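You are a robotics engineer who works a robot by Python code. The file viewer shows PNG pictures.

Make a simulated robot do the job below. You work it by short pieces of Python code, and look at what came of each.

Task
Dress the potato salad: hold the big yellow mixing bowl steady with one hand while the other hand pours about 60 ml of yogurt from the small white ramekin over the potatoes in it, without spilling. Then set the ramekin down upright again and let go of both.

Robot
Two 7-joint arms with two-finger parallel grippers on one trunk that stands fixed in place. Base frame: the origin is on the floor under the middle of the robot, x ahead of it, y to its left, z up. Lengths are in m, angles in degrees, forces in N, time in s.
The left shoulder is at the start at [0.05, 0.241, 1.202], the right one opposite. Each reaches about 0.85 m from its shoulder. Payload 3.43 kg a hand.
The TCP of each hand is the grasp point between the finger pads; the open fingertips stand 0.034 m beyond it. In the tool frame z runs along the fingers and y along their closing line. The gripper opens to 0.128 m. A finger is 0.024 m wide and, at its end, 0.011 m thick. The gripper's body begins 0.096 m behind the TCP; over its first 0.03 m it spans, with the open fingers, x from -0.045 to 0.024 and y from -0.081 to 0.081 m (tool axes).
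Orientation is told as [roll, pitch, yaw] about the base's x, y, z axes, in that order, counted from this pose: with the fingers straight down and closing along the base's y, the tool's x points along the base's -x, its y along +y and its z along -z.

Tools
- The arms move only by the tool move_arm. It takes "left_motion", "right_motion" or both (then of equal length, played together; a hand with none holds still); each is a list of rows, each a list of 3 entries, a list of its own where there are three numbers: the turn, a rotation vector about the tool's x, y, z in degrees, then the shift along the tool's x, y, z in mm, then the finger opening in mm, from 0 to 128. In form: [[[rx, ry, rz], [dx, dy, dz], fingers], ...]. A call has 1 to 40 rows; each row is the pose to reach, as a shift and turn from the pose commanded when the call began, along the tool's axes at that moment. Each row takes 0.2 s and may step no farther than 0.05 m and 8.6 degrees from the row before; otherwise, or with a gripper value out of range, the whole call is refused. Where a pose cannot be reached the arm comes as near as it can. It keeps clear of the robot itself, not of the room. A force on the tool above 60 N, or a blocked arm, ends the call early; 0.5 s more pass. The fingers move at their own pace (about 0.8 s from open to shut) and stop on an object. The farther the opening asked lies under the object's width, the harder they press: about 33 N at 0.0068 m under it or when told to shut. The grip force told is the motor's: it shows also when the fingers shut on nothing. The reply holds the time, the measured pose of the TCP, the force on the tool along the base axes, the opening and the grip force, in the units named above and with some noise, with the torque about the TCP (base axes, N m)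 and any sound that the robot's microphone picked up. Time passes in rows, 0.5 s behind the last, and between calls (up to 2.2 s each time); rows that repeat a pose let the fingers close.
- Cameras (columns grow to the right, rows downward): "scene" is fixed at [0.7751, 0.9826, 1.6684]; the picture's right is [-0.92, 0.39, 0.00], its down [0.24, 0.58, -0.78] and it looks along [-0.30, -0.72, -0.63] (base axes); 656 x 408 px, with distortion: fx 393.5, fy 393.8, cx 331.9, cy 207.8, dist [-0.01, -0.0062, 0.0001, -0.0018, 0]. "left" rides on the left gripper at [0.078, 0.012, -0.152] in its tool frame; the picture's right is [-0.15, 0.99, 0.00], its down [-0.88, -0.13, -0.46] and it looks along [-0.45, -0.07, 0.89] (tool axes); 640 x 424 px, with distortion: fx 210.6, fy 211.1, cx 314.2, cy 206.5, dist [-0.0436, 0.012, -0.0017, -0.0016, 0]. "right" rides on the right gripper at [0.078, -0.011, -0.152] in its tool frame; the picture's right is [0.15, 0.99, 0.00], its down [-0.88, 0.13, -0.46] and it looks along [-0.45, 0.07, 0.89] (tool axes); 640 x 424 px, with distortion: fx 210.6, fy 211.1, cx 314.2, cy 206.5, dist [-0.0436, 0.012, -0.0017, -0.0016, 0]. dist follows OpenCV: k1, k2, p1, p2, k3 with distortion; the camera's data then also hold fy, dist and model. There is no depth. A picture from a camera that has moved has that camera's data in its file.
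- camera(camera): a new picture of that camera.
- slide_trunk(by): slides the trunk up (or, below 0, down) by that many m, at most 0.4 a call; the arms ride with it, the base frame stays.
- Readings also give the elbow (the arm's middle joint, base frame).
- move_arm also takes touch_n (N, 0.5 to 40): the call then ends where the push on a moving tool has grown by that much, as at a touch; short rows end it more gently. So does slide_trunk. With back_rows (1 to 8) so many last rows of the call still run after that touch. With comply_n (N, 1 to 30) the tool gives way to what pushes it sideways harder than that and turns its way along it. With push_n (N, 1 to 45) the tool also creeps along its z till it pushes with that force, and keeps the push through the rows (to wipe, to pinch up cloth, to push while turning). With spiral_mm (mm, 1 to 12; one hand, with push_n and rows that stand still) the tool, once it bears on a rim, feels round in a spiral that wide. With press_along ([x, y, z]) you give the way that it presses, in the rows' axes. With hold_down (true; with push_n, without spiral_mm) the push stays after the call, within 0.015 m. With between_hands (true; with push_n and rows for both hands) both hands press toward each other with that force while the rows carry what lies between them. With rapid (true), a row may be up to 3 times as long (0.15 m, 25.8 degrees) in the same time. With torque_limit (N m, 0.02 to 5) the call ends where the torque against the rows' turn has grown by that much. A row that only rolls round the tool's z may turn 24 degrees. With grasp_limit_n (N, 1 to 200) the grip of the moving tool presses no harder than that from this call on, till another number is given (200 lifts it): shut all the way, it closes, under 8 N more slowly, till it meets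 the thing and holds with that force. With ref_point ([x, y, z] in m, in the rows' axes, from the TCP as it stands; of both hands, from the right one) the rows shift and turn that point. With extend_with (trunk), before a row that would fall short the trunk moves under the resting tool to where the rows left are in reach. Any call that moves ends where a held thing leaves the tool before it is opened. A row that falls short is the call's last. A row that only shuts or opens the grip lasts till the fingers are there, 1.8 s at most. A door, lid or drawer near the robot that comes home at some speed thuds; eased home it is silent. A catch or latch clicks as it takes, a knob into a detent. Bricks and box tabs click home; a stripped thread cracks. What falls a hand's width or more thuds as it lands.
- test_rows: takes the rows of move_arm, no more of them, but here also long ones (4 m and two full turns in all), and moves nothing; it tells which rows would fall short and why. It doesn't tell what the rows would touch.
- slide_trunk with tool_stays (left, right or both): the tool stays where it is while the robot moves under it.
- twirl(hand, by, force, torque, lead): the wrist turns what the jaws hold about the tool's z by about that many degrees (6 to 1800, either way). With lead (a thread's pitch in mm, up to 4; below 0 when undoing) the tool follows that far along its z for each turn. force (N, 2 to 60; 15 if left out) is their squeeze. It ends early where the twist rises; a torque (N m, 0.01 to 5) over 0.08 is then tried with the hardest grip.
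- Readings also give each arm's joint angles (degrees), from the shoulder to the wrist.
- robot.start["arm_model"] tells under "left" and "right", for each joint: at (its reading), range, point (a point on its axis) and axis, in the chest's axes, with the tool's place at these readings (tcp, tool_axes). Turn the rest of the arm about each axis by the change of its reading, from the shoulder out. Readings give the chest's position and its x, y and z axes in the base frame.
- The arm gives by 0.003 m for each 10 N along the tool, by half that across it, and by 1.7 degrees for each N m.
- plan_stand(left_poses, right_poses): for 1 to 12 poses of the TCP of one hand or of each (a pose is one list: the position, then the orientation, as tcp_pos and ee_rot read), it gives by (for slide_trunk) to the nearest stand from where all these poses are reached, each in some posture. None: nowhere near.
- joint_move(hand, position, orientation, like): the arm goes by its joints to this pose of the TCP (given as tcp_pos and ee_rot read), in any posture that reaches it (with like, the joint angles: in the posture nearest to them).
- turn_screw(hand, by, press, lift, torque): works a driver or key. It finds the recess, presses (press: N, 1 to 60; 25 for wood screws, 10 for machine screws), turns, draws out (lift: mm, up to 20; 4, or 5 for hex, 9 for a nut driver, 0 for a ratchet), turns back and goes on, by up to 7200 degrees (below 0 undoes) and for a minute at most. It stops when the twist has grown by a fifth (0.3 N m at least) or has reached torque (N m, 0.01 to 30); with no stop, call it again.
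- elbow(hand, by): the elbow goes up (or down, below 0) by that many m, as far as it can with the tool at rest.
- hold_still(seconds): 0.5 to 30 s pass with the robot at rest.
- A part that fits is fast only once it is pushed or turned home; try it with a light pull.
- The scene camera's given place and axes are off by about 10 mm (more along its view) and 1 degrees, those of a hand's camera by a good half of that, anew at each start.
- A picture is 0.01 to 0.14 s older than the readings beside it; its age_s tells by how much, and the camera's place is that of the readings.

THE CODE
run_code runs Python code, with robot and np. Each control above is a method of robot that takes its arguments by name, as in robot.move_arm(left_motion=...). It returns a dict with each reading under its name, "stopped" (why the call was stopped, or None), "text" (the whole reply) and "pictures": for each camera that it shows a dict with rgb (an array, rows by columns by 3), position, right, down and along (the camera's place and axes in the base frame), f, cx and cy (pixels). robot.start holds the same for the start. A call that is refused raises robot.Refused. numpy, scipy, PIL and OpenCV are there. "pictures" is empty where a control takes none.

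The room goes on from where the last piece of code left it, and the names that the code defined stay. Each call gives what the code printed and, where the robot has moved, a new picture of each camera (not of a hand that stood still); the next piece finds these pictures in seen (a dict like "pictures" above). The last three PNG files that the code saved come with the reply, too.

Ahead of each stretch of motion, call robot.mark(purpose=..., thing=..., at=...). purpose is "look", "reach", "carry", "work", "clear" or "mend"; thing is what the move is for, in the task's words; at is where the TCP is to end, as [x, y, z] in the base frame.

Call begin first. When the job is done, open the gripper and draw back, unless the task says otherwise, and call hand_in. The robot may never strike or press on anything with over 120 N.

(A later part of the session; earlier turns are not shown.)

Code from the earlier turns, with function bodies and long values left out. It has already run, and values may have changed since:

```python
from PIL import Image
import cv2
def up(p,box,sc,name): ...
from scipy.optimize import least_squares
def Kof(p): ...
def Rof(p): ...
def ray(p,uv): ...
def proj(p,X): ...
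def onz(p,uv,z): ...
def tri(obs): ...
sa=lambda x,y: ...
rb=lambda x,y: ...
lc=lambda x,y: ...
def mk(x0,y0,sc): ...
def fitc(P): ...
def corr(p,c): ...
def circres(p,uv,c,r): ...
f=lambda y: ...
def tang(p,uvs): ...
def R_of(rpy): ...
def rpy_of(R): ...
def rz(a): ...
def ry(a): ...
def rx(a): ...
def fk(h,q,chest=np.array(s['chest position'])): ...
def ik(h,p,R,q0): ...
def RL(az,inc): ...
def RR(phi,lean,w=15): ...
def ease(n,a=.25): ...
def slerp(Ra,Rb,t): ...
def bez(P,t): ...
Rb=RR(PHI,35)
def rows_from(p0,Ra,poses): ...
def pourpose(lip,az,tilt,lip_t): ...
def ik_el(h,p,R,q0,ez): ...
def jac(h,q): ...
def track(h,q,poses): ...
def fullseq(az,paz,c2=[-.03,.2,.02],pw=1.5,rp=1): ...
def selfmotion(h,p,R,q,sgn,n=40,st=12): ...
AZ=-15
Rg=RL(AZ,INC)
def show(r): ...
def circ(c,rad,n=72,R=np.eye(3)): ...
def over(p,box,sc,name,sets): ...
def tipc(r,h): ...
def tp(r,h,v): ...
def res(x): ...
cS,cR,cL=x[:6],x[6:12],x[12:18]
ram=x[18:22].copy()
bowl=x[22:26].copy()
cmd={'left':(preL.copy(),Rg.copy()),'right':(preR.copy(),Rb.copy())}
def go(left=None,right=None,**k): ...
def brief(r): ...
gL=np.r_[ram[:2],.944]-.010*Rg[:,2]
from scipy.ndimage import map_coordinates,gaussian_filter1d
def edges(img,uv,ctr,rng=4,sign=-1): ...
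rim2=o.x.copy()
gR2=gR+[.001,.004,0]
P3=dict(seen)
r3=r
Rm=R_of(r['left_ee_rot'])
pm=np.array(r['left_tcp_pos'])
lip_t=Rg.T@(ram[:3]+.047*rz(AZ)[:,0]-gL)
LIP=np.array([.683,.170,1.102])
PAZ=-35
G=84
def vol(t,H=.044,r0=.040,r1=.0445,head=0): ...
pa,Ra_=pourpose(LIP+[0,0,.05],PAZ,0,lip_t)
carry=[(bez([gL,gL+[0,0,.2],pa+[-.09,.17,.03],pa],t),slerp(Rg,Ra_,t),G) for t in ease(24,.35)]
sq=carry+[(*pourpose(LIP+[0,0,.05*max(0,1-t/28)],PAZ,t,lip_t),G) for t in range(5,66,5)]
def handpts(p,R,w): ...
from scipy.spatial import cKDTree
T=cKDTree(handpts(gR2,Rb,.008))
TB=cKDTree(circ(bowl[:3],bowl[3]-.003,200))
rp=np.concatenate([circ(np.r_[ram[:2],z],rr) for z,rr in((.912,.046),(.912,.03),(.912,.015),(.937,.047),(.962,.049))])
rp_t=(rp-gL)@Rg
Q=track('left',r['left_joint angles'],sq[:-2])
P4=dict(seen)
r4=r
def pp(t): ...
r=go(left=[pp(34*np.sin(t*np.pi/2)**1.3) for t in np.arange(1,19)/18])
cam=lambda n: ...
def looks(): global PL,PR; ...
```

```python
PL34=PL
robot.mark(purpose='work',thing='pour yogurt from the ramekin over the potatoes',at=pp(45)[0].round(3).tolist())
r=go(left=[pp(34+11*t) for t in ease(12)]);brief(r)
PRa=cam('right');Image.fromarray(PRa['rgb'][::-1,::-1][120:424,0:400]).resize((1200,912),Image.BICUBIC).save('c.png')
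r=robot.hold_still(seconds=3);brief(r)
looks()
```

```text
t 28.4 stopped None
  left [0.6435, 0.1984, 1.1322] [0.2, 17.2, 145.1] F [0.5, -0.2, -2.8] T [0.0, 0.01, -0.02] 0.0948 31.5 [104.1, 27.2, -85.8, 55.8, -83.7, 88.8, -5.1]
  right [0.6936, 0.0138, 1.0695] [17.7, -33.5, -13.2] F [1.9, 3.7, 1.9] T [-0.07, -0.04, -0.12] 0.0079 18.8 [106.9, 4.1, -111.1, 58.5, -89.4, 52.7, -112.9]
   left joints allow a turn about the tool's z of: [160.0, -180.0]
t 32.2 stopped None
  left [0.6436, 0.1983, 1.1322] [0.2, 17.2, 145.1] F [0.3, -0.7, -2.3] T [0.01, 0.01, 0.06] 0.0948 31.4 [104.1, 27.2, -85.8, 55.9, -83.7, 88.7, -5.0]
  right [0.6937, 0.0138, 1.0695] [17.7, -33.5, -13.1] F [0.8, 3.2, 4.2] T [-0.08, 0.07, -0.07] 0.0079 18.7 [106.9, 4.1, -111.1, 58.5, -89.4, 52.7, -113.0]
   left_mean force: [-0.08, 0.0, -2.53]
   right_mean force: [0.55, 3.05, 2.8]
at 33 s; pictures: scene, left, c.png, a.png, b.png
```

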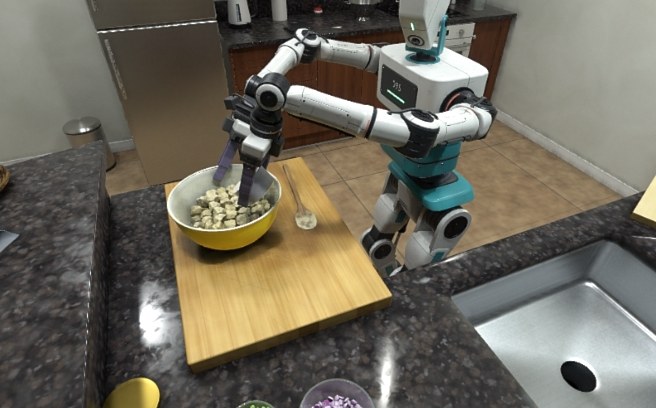

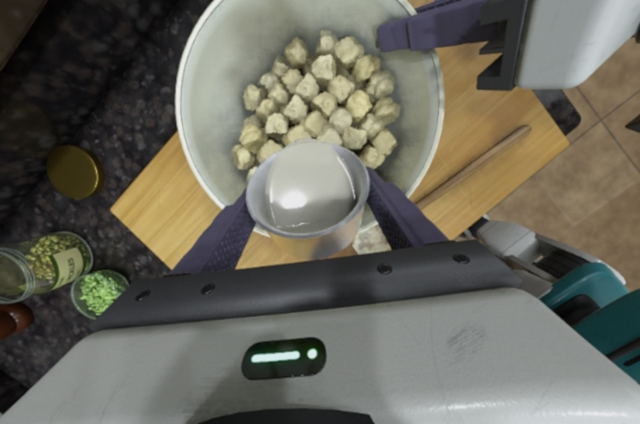

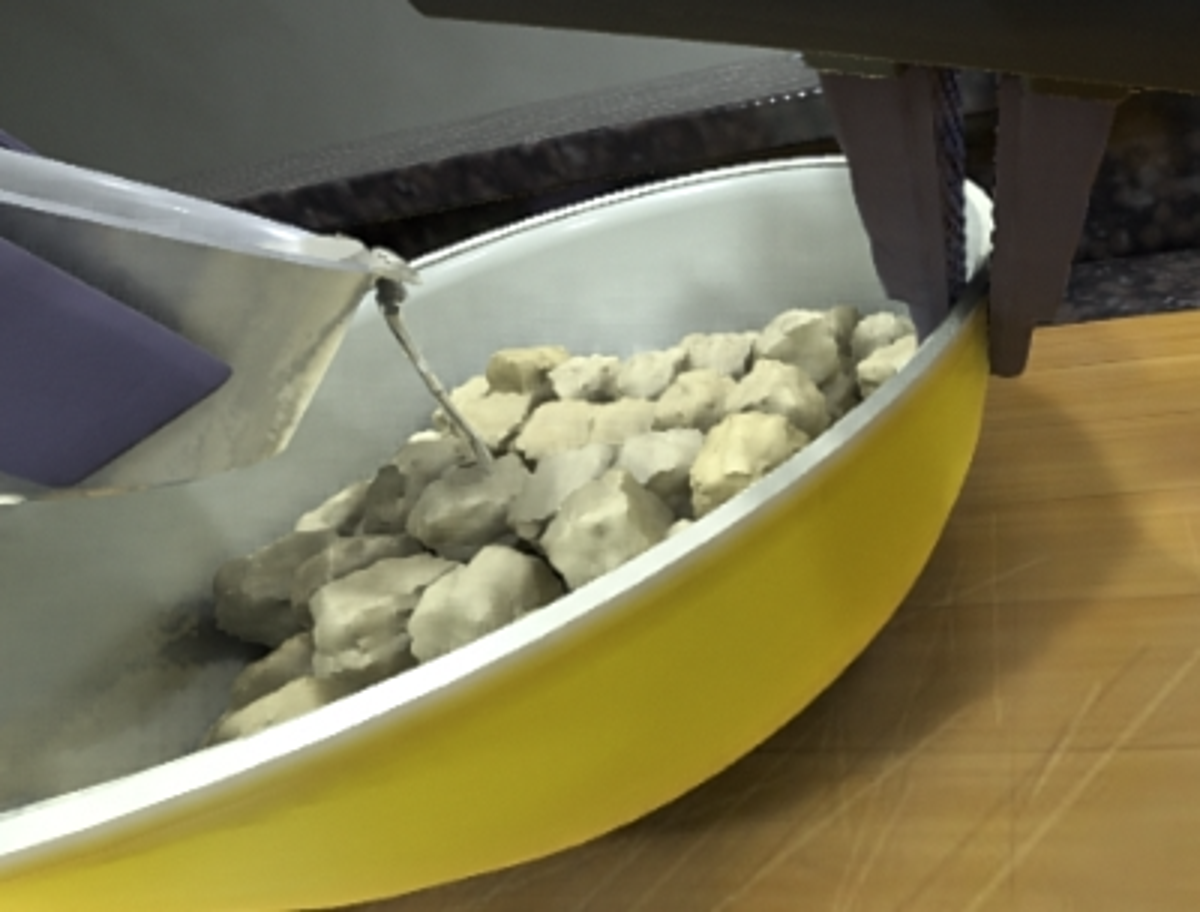

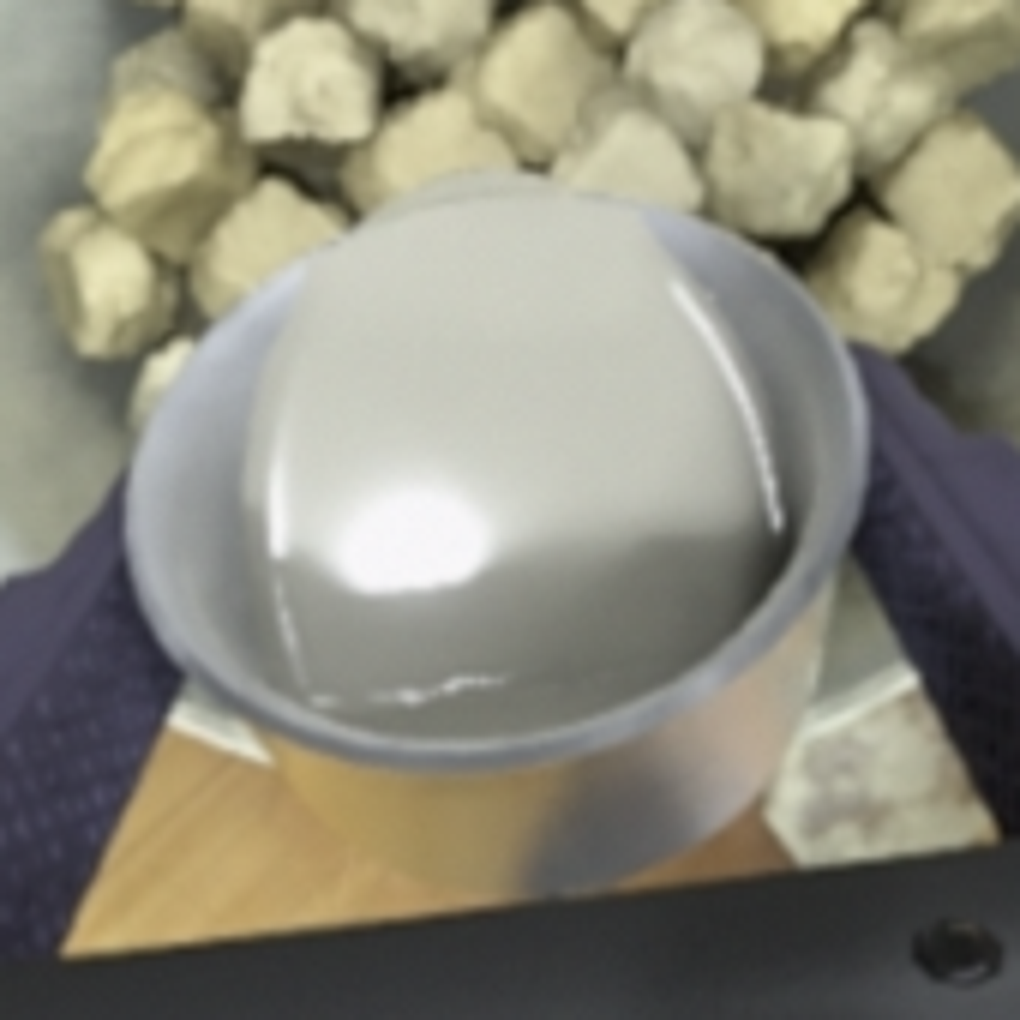

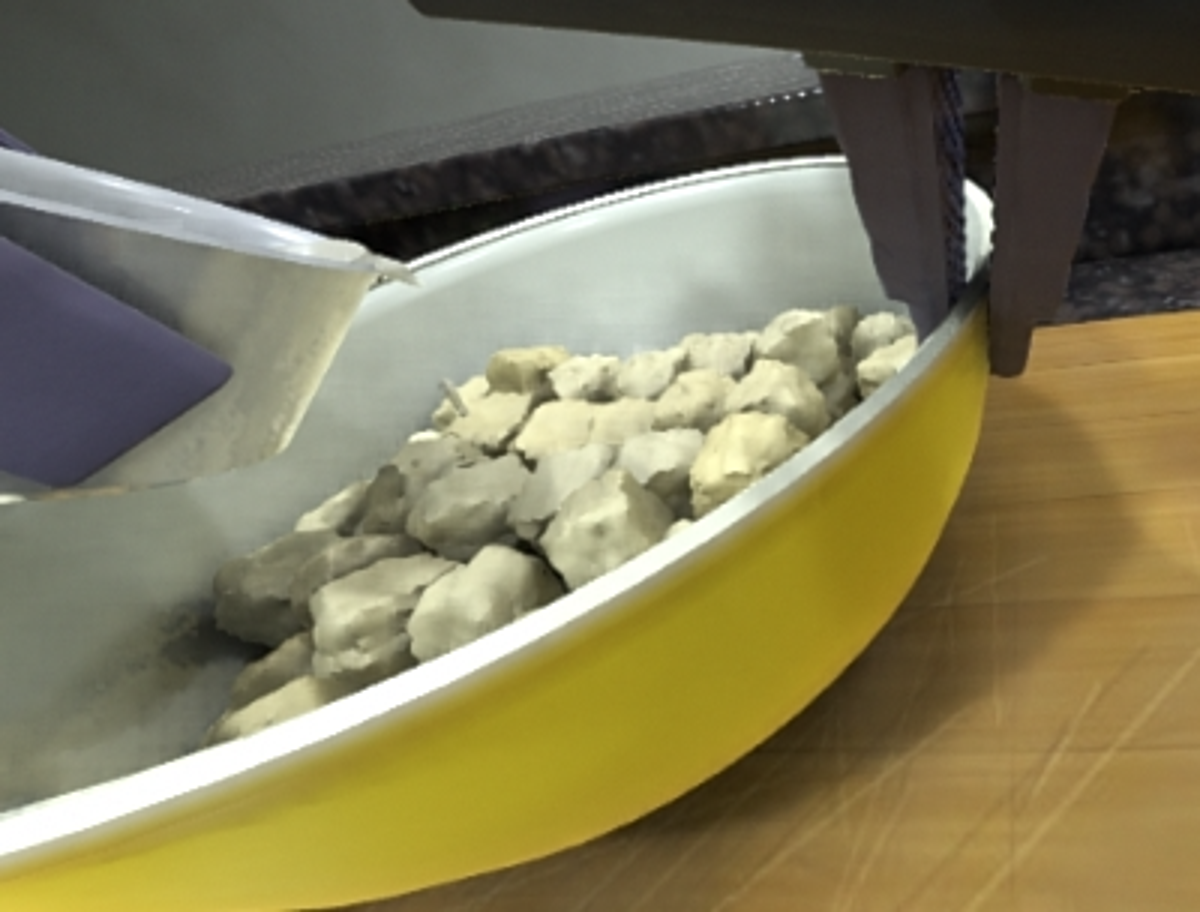

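```python
PL45=PL
L3=corr(P3['left'],cL);RO=.0485
g=L3['rgb'].astype(float).mean(2);uv=proj(L3,circ(rim2,ram[3]));e,st=edges(g,uv,uv.mean(0))
o=least_squares(lambda y:circres(L3,e,y,RO),ram[:3],loss='soft_l1',f_scale=.3);rim3=o.x;print(rim3)
# camera in ramekin frame (origin rim centre, x pour direction)
A=rz(AZ);CR=dict(L3);CR['position']=A.T@(L3['position']-rim3)
for k in('right','down','along'):CR[k]=A.T@L3[k]
m6=mk(225,110,6)
def wallhit(uv,r1=.0445,k=.09):
    out=[]
    for d in ray(CR,uv):
        ts=np.linspace(.30,.1,4000);X=CR['position']+ts[:,None]*d;f=np.hypot(X[:,0],X[:,1])-(r1+k*X[:,2]);out.append(X[np.argmax(f<0)])
    return np.array(out)
print('inner rim',np.linalg.norm(onz(CR,m6([(460,742),(300,708),(620,715),(760,605),(820,500)]),0)[:,:2],axis=1))
print('upright',wallhit(mk(235,130,7)([(207,525),(260,370),(400,272),(560,242),(720,272),(830,360),(868,470)])))
for t,sh in((34,[(355,240),(295,310),(250,400),(228,500),(600,205),(690,275),(760,370),(795,450)]),(45,[(312,258),(275,340),(250,430),(243,520),(635,215),(715,295),(770,390),(795,480)])):
    X=wallhit(m6(sh));n=np.array([-np.sin(np.radians(t)),0,np.cos(np.radians(t))]);print(t,X,(X-[.0445,0,0])@n)
d=ray(CR,m6([(315,702),(410,695),(500,680)]))
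for hd in(.004,.006,.008):
    tt=(hd+np.array([.0445,0,0])@n-CR['position']@n)/(d@n);print(hd,CR['position']+tt[:,None]*d)
looks()
```

```text
[0.4426 0.6164 0.9605]
inner rim [0.0445 0.044  0.0453 0.0438 0.0436]
upright [[ 0.0034  0.0421 -0.0254]
 [ 0.0248  0.0346 -0.0212]
 [ 0.0397  0.0153 -0.0218]
 [ 0.0418 -0.0074 -0.0229]
 [ 0.0315 -0.0284 -0.0229]
 [ 0.0138 -0.0401 -0.0235]
 [-0.0016 -0.042  -0.0272]]
34 [[ 0.0411  0.0174  0.0011]
 [ 0.0341  0.0279 -0.0044]
 [ 0.0237  0.0365 -0.011 ]
 [ 0.011   0.0414 -0.0181]
 [ 0.0401 -0.0194  0.001 ]
 [ 0.031  -0.031  -0.0068]
 [ 0.0182 -0.0391 -0.0153]
 [ 0.0067 -0.0421 -0.0206]] [0.0028 0.0022 0.0025 0.0038 0.0032 0.0019 0.002  0.0041]
45 [[ 0.0378  0.0237  0.0017]
 [ 0.0306  0.0315 -0.0064]
 [ 0.0212  0.0376 -0.0148]
 [ 0.0111  0.0409 -0.0233]
 [ 0.0374 -0.0242  0.0004]
 [ 0.0274 -0.0341 -0.0081]
 [ 0.0155 -0.0401 -0.0169]
 [ 0.0049 -0.0419 -0.0253]] [0.0059 0.0053 0.006  0.0072 0.0053 0.0064 0.0085 0.0101]
0.004 [[-0.0082  0.036  -0.0471]
 [-0.0089  0.0208 -0.0477]
 [-0.0086  0.0063 -0.0474]]
0.006 [[-0.0093  0.0355 -0.0453]
 [-0.01    0.0204 -0.046 ]
 [-0.0097  0.0061 -0.0457]]
0.008 [[-0.0103  0.0349 -0.0435]
 [-0.011   0.0201 -0.0442]
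 [-0.0107  0.0059 -0.0439]]
at 35 s; pictures: a.png, b.png
```

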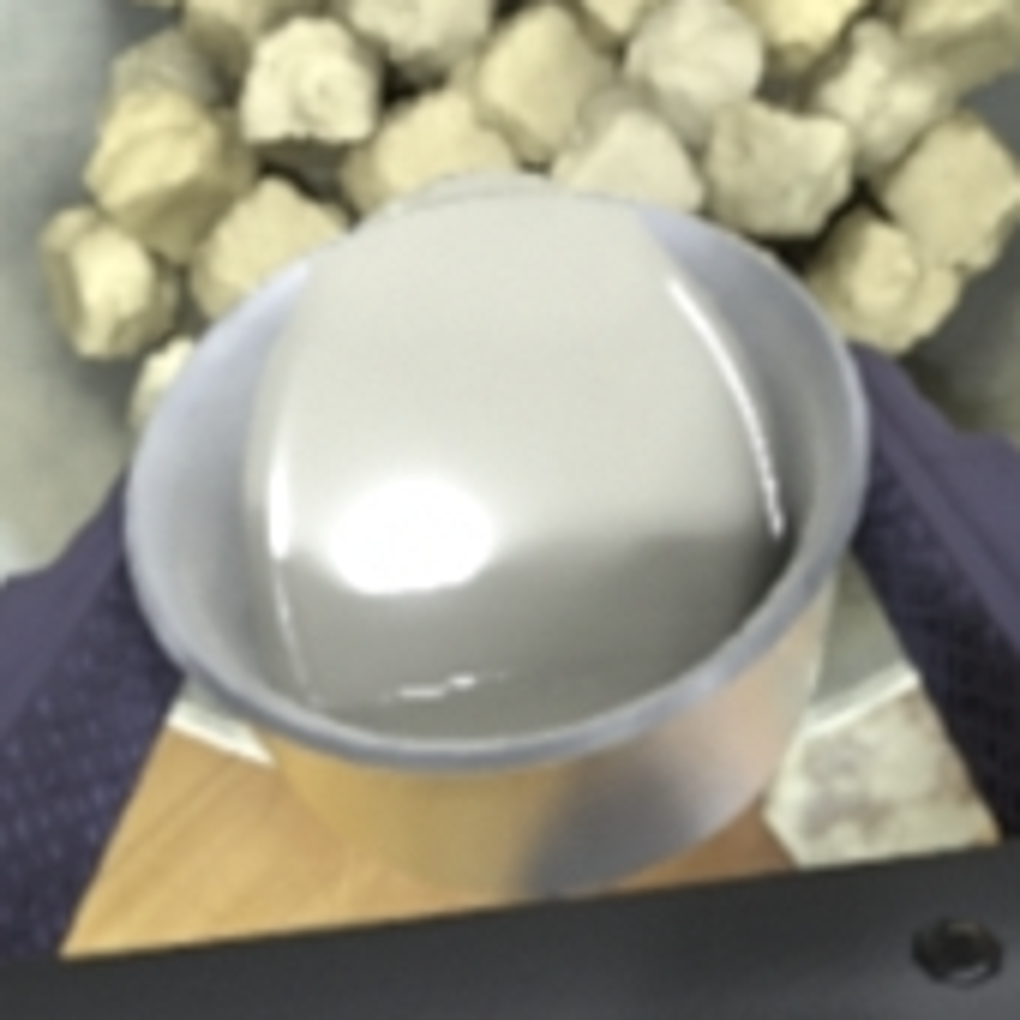

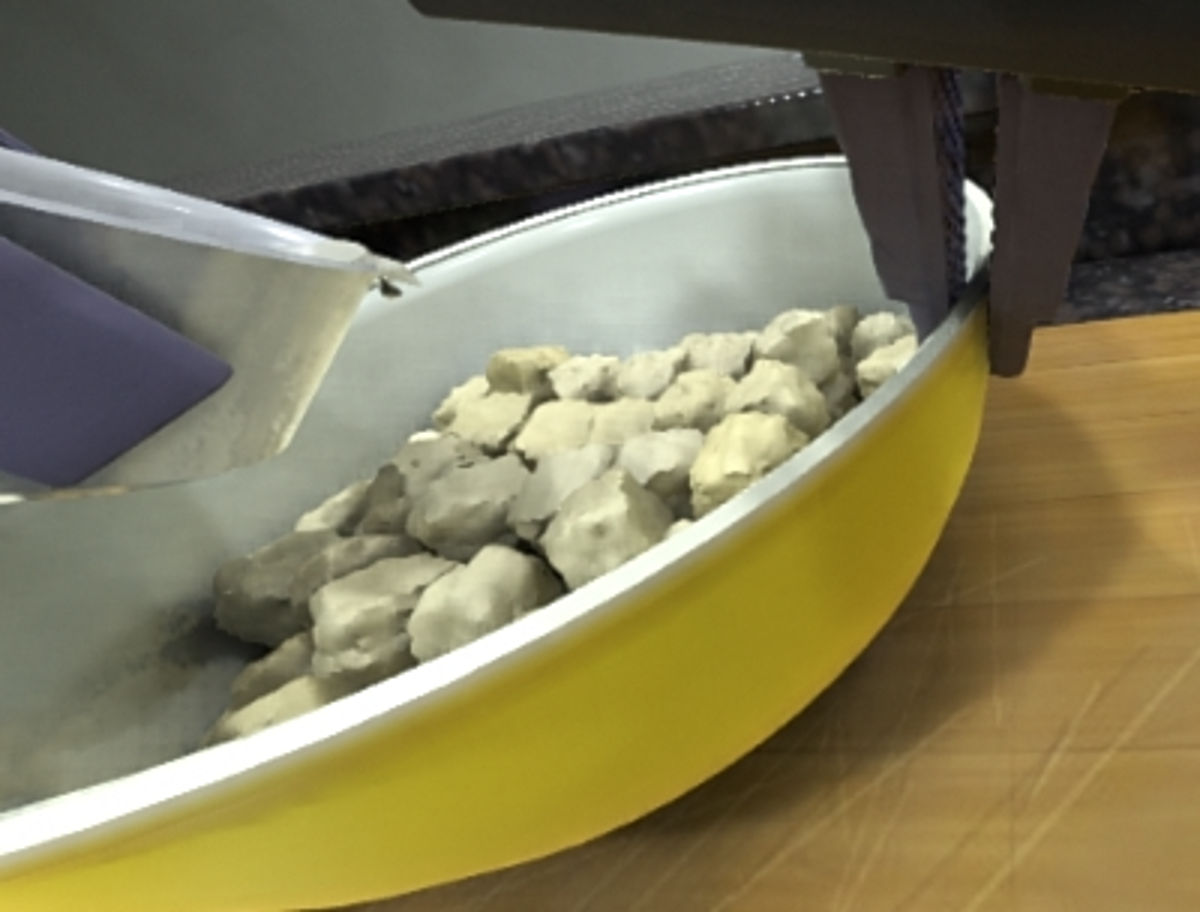

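```python
def pp2(t):
    u=min(1,max(0,(t-45)/11));return (*pourpose(LIP+np.array([-.018,.003,-.004])*u,PAZ,t,lip_t),G)
ok=True
for t in(50,56,60,63):
    p,R,_=pp2(t);H=handpts(p,R,.095);c=(T.query(H)[0].min().round(3),TB.query(H)[0].min().round(3),TB.query(p+rp_t@R.T)[0].min().round(3));print(t,c,round(vol(t,head=.006)))
    ok&=min(c)>.02
if ok:
    robot.mark(purpose='work',thing='pour yogurt from the ramekin over the potatoes',at=pp2(56)[0].round(3).tolist())
    r=go(left=[pp2(45+11*t) for t in ease(12)]);brief(r)
    PRa=cam('right');Image.fromarray(PRa['rgb'][::-1,::-1][120:424,0:400]).resize((1200,912),Image.BICUBIC).save('c.png')
    r=robot.hold_still(seconds=4);brief(r)
    looks()
```

```text
50 (np.float64(0.057), np.float64(0.031), np.float64(0.03)) 59
56 (np.float64(0.056), np.float64(0.03), np.float64(0.026)) 45
60 (np.float64(0.051), np.float64(0.034), np.float64(0.029)) 37
63 (np.float64(0.047), np.float64(0.036), np.float64(0.03)) 32
t 38.0 stopped None
  left [0.6306, 0.1968, 1.1373] [0.1, 6.2, 144.8] F [0.0, 0.2, -2.4] T [0.01, -0.02, 0.01] 0.0948 32.1 [106.3, 17.3, -88.5, 40.9, -83.2, 99.8, -10.3]
  right [0.6937, 0.0137, 1.0695] [17.7, -33.5, -13.1] F [0.0, 3.2, 3.2] T [-0.07, 0.09, -0.02] 0.0079 18.8 [106.9, 4.1, -111.1, 58.5, -89.4, 52.7, -113.0]
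   left joints allow a turn about the tool's z of: [160.0, -180.0]
t 42.7 stopped None
  left [0.632, 0.1975, 1.1371] [0.1, 6.2, 144.8] F [-0.9, 0.1, -2.3] T [-0.02, 0.01, 0.0] 0.0948 31.7 [106.3, 17.4, -88.5, 41.0, -83.2, 99.7, -10.3]
  right [0.6937, 0.0137, 1.0695] [17.7, -33.5, -13.1] F [0.8, 3.5, 2.4] T [-0.15, 0.05, -0.05] 0.0079 18.7 [106.9, 4.1, -111.1, 58.5, -89.4, 52.7, -113.0]
   left_mean force: [0.13, -0.14, -2.17]
   right_mean force: [0.64, 3.19, 2.8]
at 43 s; pictures: scene, left, c.png, a.png, b.png
```

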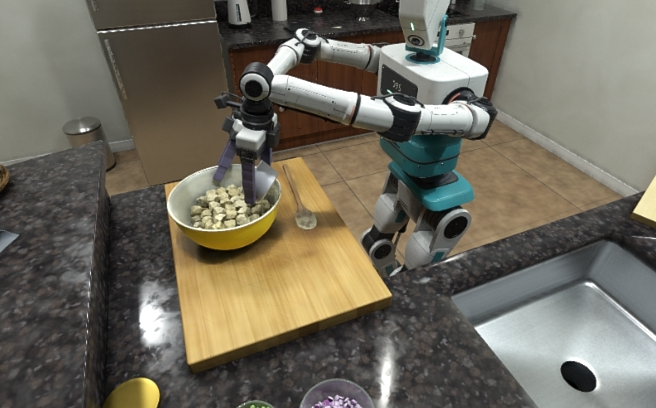

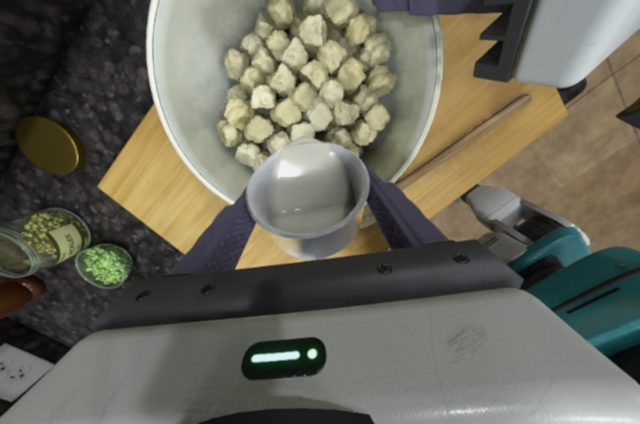

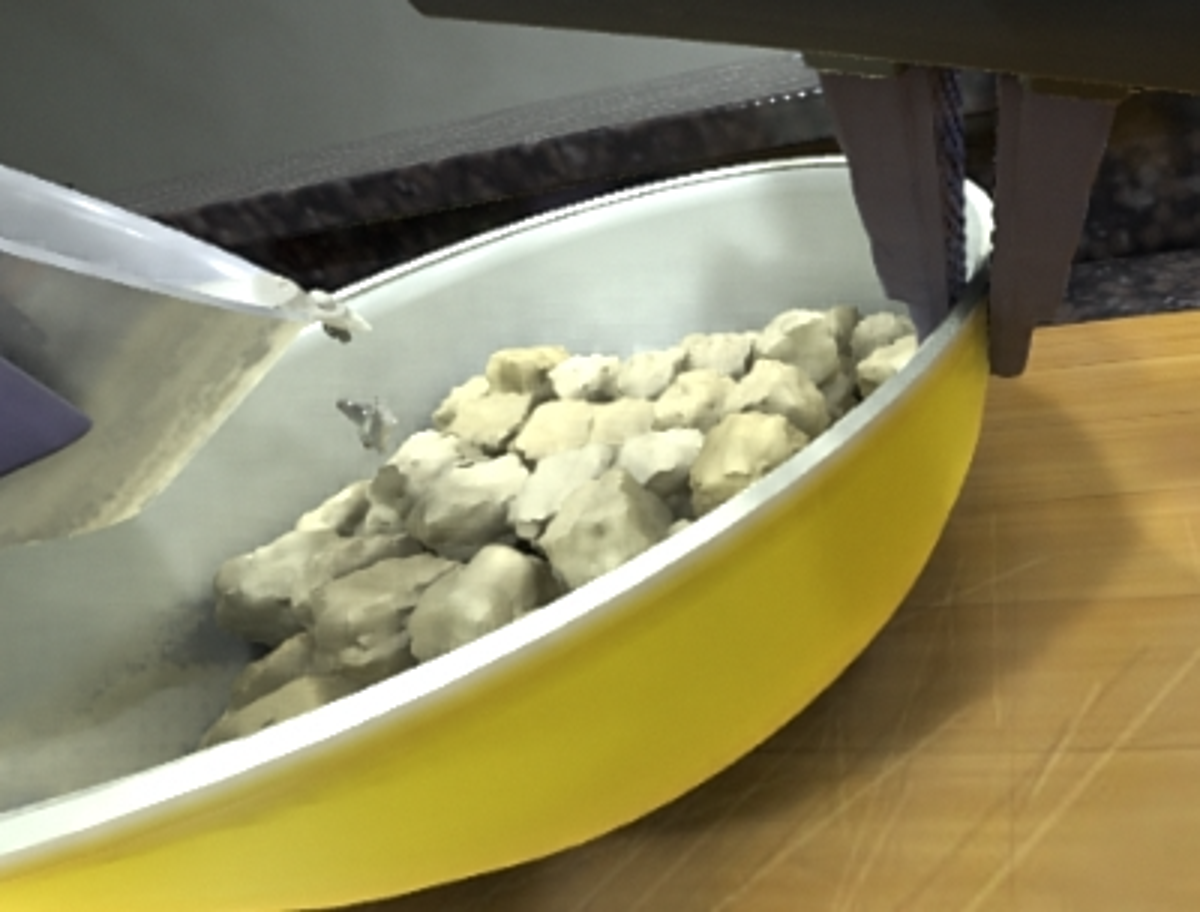

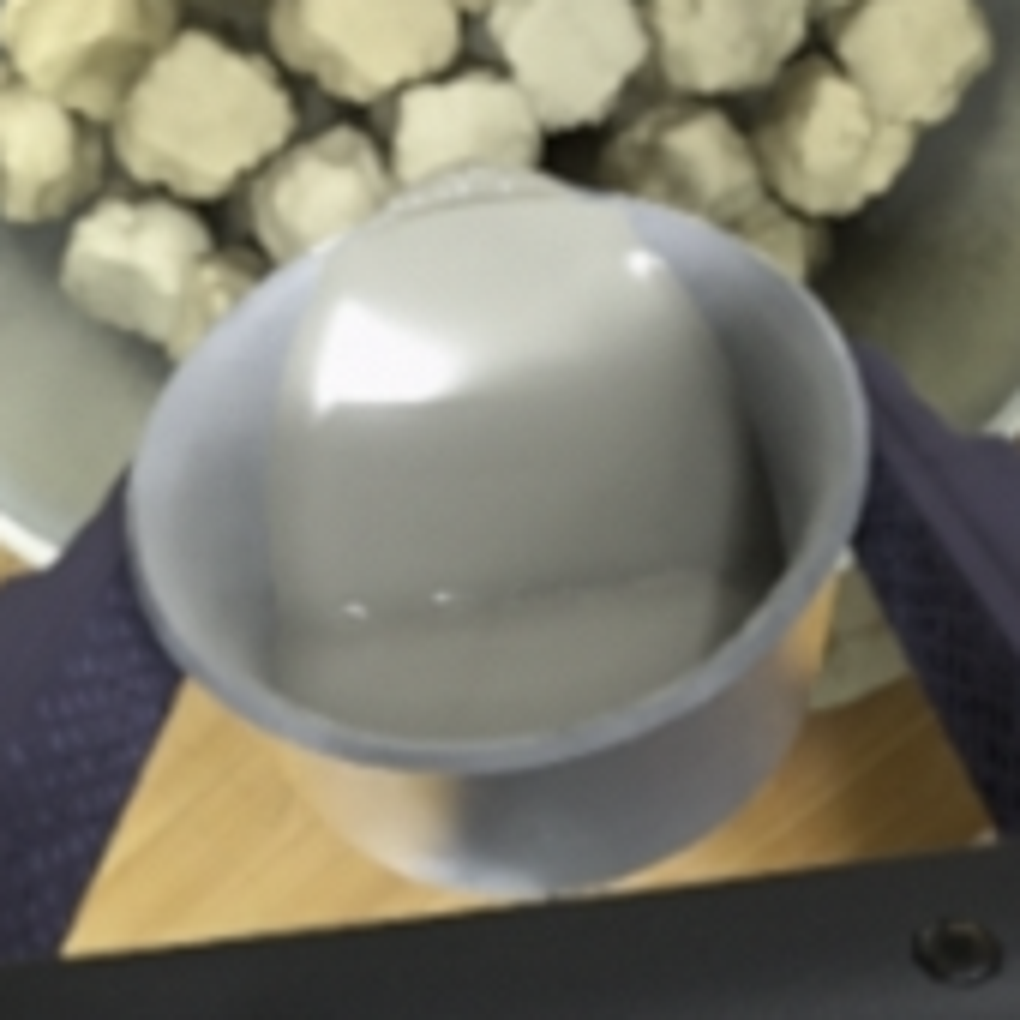

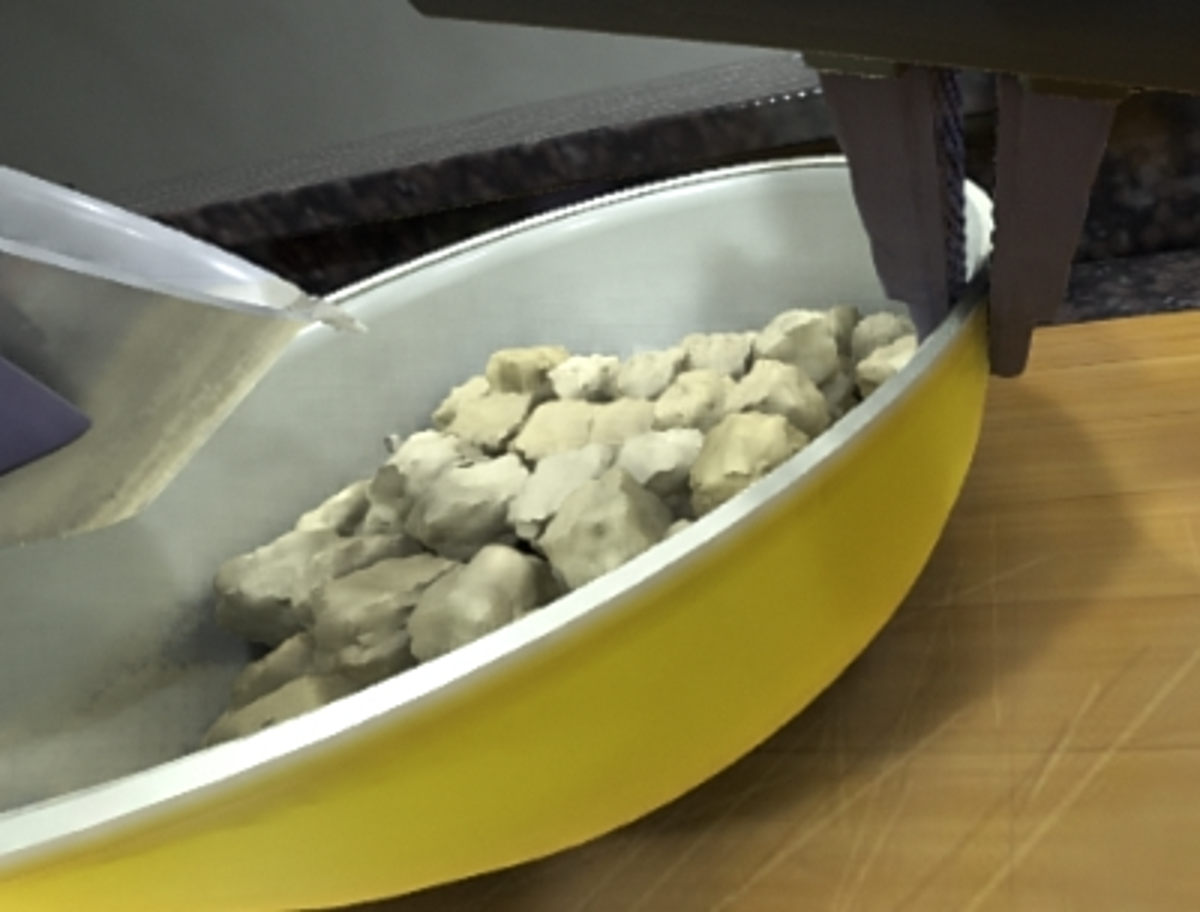

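```python
t=56;X=wallhit(m6([(325,255),(295,335),(275,420),(268,520),(622,205),(680,270),(725,360),(748,460)]));n=np.array([-np.sin(np.radians(t)),0,np.cos(np.radians(t))]);print(X,(X-[.0445,0,0])@n)
for H in(.042,.044,.046):
    out=[]
    for t,sh in((45,[(315,702),(410,695),(500,680)]),(56,[(350,615),(445,600),(640,577)])):
        n=np.array([-np.sin(np.radians(t)),0,np.cos(np.radians(t))]);F=onz(CR,m6(sh),-H);hd=((F-[.0445,0,0])@n).mean();out+=[round(hd,4),round(vol(t,H=H,head=hd),1)]
    print(H,'V0',round(np.pi*.0413**2*(H-.0225)*1e6,1),'V34',round(vol(34,H=H,head=.003),1),out)
r=robot.hold_still(seconds=3);brief(r)
```

```text
[[ 0.0388  0.0219  0.001 ]
 [ 0.0328  0.029  -0.0081]
 [ 0.0252  0.0347 -0.0176]
 [ 0.0152  0.039  -0.0291]
 [ 0.0385 -0.0225  0.0016]
 [ 0.0323 -0.0297 -0.0067]
 [ 0.0247 -0.035  -0.019 ]
 [ 0.0179 -0.0373 -0.0351]] [0.0053 0.0052 0.0061 0.008  0.0058 0.0064 0.0058 0.0025]
0.042 V0 104.5 V34 90.4 [np.float64(0.0101), np.float64(85.6), np.float64(0.0103), np.float64(56.5)]
0.044 V0 115.2 V34 99.7 [np.float64(0.0079), np.float64(82.2), np.float64(0.008), np.float64(52.6)]
0.046 V0 125.9 V34 109.4 [np.float64(0.0056), np.float64(78.4), np.float64(0.0057), np.float64(48.4)]
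t 48.6 stopped None
  left [0.632, 0.1975, 1.1371] [0.1, 6.2, 144.8] F [-0.1, 0.8, -1.8] T [0.0, -0.01, 0.0] 0.0948 31.6 [106.3, 17.4, -88.5, 41.0, -83.2, 99.7, -10.3]
  right [0.6937, 0.0136, 1.0695] [17.7, -33.5, -13.1] F [0.7, 3.1, 3.0] T [-0.13, 0.09, -0.08] 0.0079 19.1 [106.9, 4.1, -111.0, 58.5, -89.4, 52.7, -113.0]
   left_mean force: [0.04, 0.1, -2.16]
   right_mean force: [0.75, 3.13, 2.69]
at 49 s; pictures: scene
```

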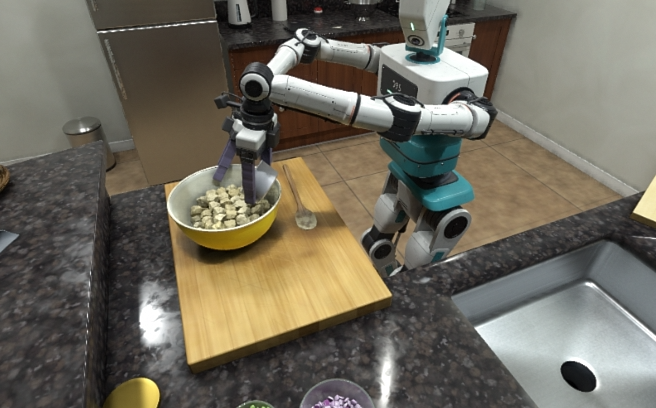

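```python
def pb(t):
    u=np.clip((t-30)/26,0,1);u=u*u*(3-2*u);h=max(0,1-t/45)
    return (*pourpose(LIP+np.array([-.018,.003,-.004])*u+[0,0,.05*h**1.2],PAZ,t,lip_t),G)
robot.mark(purpose='work',thing='small white ramekin: tip it back upright to end the pour',at=pa.round(3).tolist())
r=go(left=[pb(56*(1-t)) for t in ease(18,.35)]+[pb(0)]*10);brief(r)
looks()
a=np.linspace(-1.5,1.5,15)
over(PL,(235,130,385,270),7,'a.png',[(proj(CR,np.c_[(.0445+.09*z)*np.cos(a),(.0445+.09*z)*np.sin(a),0*a+z]),c) for z,c in((-.0225,'blue'),(-.0335,'red'))])
```

```text
t 54.7 stopped None
  left [0.6371, 0.2029, 1.1384] [-0.1, 61.8, 144.8] F [0.0, -0.6, -2.0] T [-0.02, -0.01, 0.0] 0.0948 31.5 [86.7, 58.7, -77.1, 98.9, -97.1, 38.7, 7.8]
  right [0.6937, 0.0136, 1.0695] [17.7, -33.5, -13.1] F [0.0, 2.5, 3.0] T [-0.15, 0.08, -0.09] 0.0079 18.6 [106.9, 4.1, -111.0, 58.5, -89.4, 52.7, -113.0]
   left_mean force: [-0.06, -0.21, -2.39]
   right_mean force: [0.89, 2.96, 2.96]
   left joints allow a turn about the tool's z of: [180.0, -160.0]
at 55 s; pictures: scene, left, b.png, a.png
```

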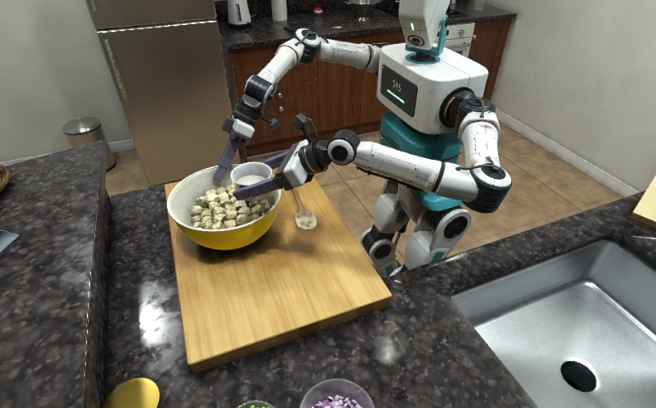

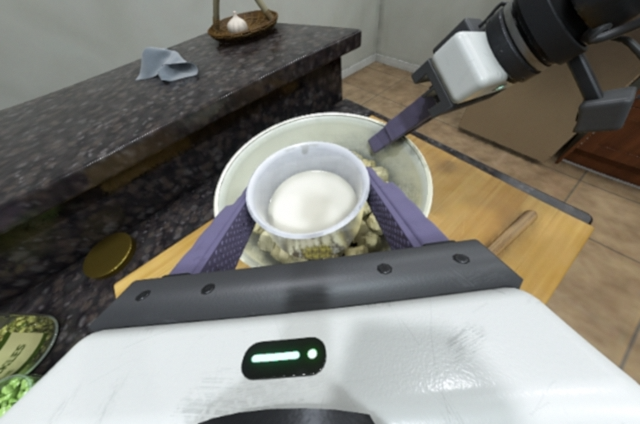

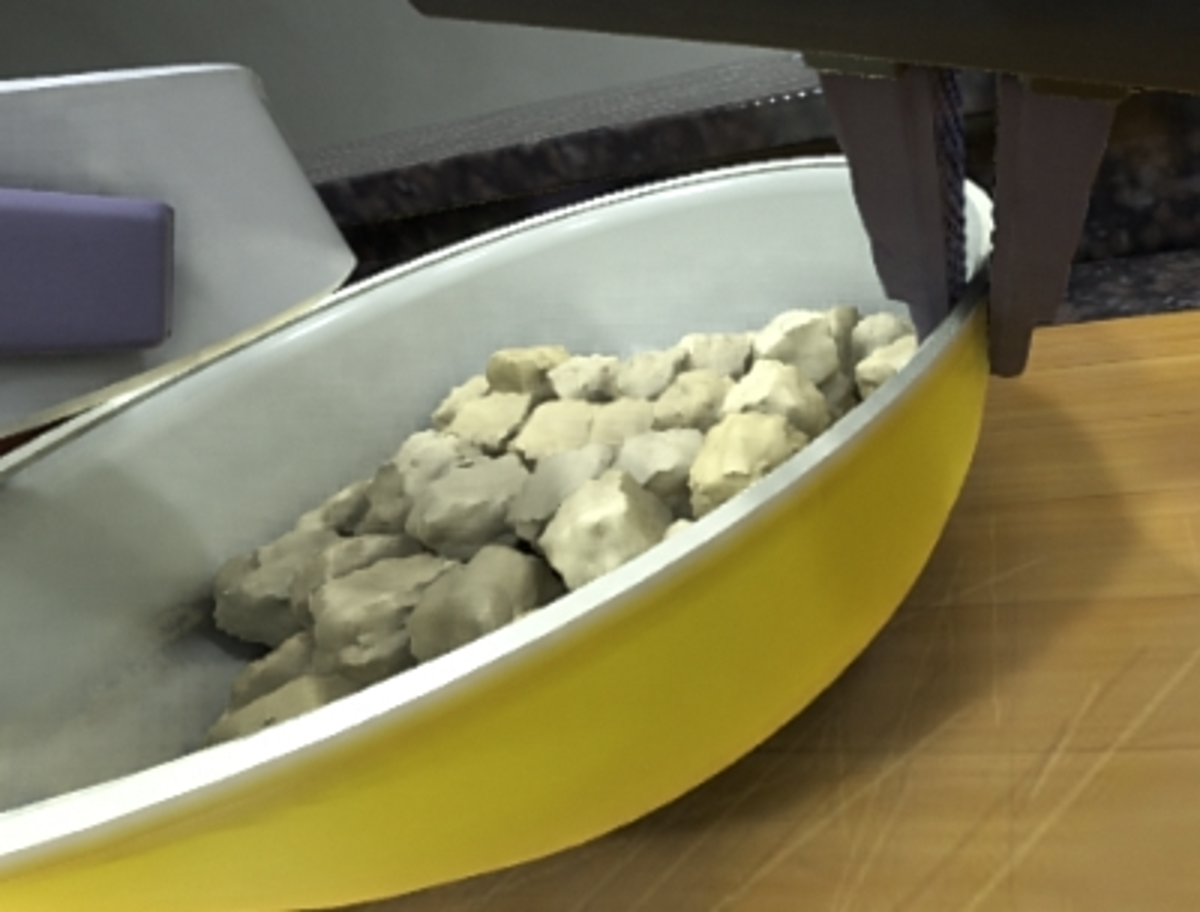

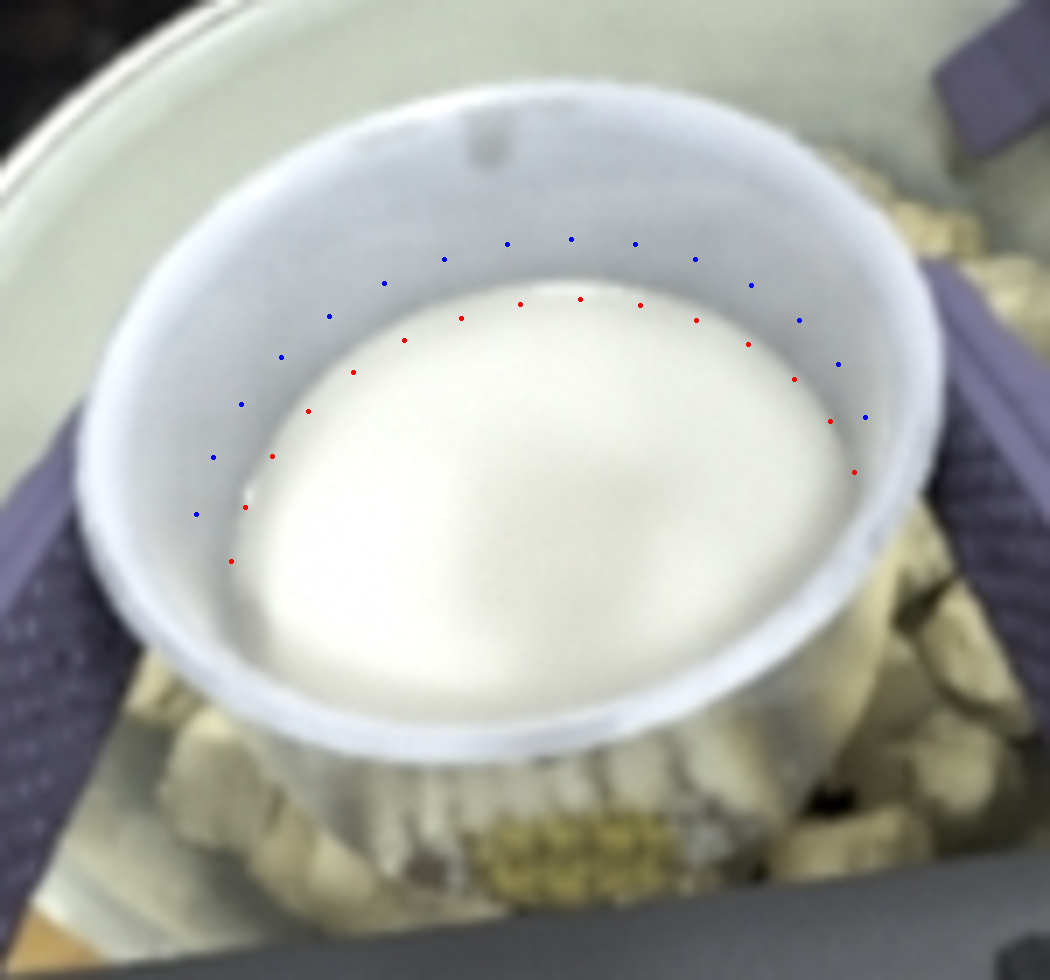

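```python
robot.mark(purpose='look',thing='small white ramekin: weigh it after pouring',at=pa.round(3).tolist())
r=robot.hold_still(seconds=6);brief(r)
PL5=cam('left')
def unwrap(p):
    a=np.radians(np.linspace(110,-110,441));z=np.linspace(.004,-.05,541);Aa,Z=np.meshgrid(a,z);rr=.0445+.09*Z
    uv=proj(CR,np.c_[(rr*np.cos(Aa)).ravel(),(rr*np.sin(Aa)).ravel(),Z.ravel()]).reshape(541,441,2).astype(np.float32)
    return cv2.remap(p['rgb'],uv[...,0],uv[...,1],cv2.INTER_CUBIC),a,z
ims=[]
for p in(P3['left'],P4['left'],PL,PL5):
    U,a,z=unwrap(p);g=gaussian_filter1d(gaussian_filter1d(U[...,0].astype(float),8,axis=1),8,axis=0,order=1)
    i=g[190:460].argmax(0)+190;print((z[i][40:401:30]*1000).round(1))
    U=U.copy();U[i,np.arange(441)]=[255,0,0];ims.append(U)
Image.fromarray(np.hstack(ims)).save('a.png')
Image.fromarray(np.hstack([P4['left']['rgb'][130:270,235:385],PL5['rgb'][130:270,235:385]])).resize((1500,700),Image.BICUBIC).save('b.png')
```

```text
t 61.4 stopped None
  left [0.6371, 0.2029, 1.1384] [-0.1, 61.8, 144.8] F [0.3, 0.7, -2.3] T [0.02, 0.0, -0.01] 0.0948 32.1 [86.7, 58.7, -77.1, 98.9, -97.1, 38.7, 7.8]
  right [0.6937, 0.0135, 1.0695] [17.7, -33.5, -13.1] F [0.2, 2.5, 3.6] T [-0.15, 0.06, -0.08] 0.0079 19.2 [106.9, 4.2, -111.0, 58.5, -89.4, 52.7, -113.1]
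   left_mean force: [-0.01, -0.02, -2.22]
   right_mean force: [0.57, 2.82, 2.88]
[-23.5 -23.3 -23.1 -23.2 -23.2 -23.1 -23.6 -23.7 -23.7 -23.8 -23.9 -24.3 -25.4]
[-23.4 -23.5 -23.4 -23.3 -23.2 -23.3 -23.3 -23.1 -23.6 -23.8 -23.9 -24.3 -33.2]
[-34.  -32.2 -32.  -30.9 -30.3 -30.1 -30.  -30.1 -30.8 -31.6 -32.7 -33.8 -40.3]
[-34.  -32.1 -31.9 -30.9 -30.3 -30.1 -30.  -30.2 -30.8 -31.6 -32.7 -33.9 -40. ]
at 62 s; pictures: scene, a.png, b.png
```

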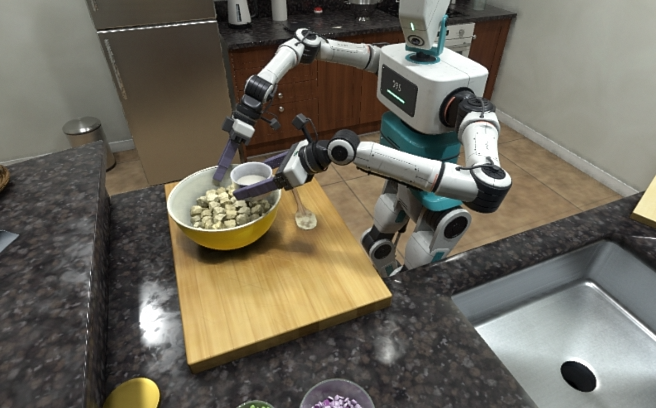

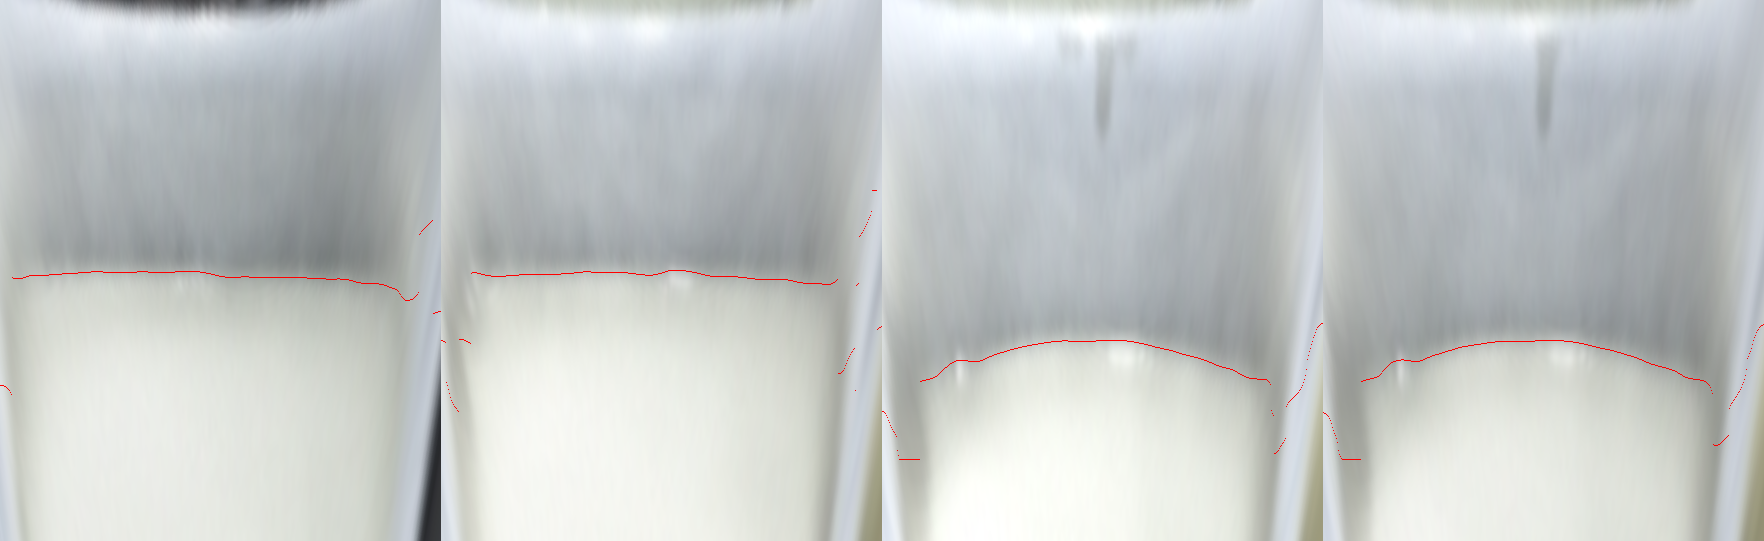

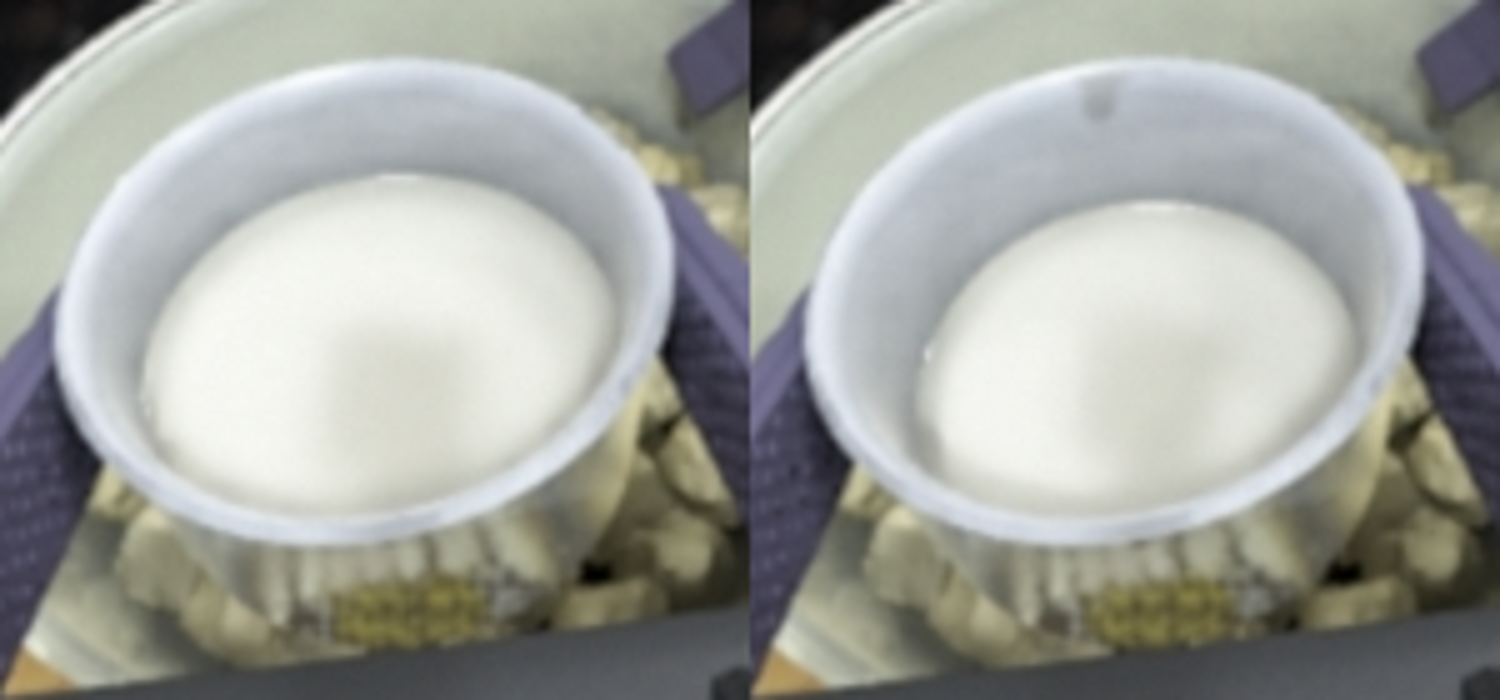

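```python
S5=cam('scene')
rim_tool=R_of(r3['left_ee_rot']).T@(rim3-r3['left_tcp_pos'])
for nm,p,rr_ in(('a.png',P4['scene'],r4),('b.png',S5,r)):
    C=corr(p,cS);c=tp(rr_,'left',[rim_tool])[0]
    over(C,(222,152,284,202),16,nm,[(proj(C,circ(c,RO,36)),'green'),(proj(C,circ(c-[0,0,.0237],.0424,36)),'blue'),(proj(C,circ(c-[0,0,.0343],.0414,36)),'red')])
above=gL+[0,0,.006]
back=[(bez([pa,pa+[-.09,.17,.03],gL+[0,0,.2],above],t),slerp(Ra_,Rg,min(1,t*1.1)),G) for t in ease(24,.35)]
print(robot.test_rows(left_motion=rows_from(*cmd['left'],back))['text'])
```

```text
every row is in reach
at 65 s; pictures: scene, a.png, b.png
```

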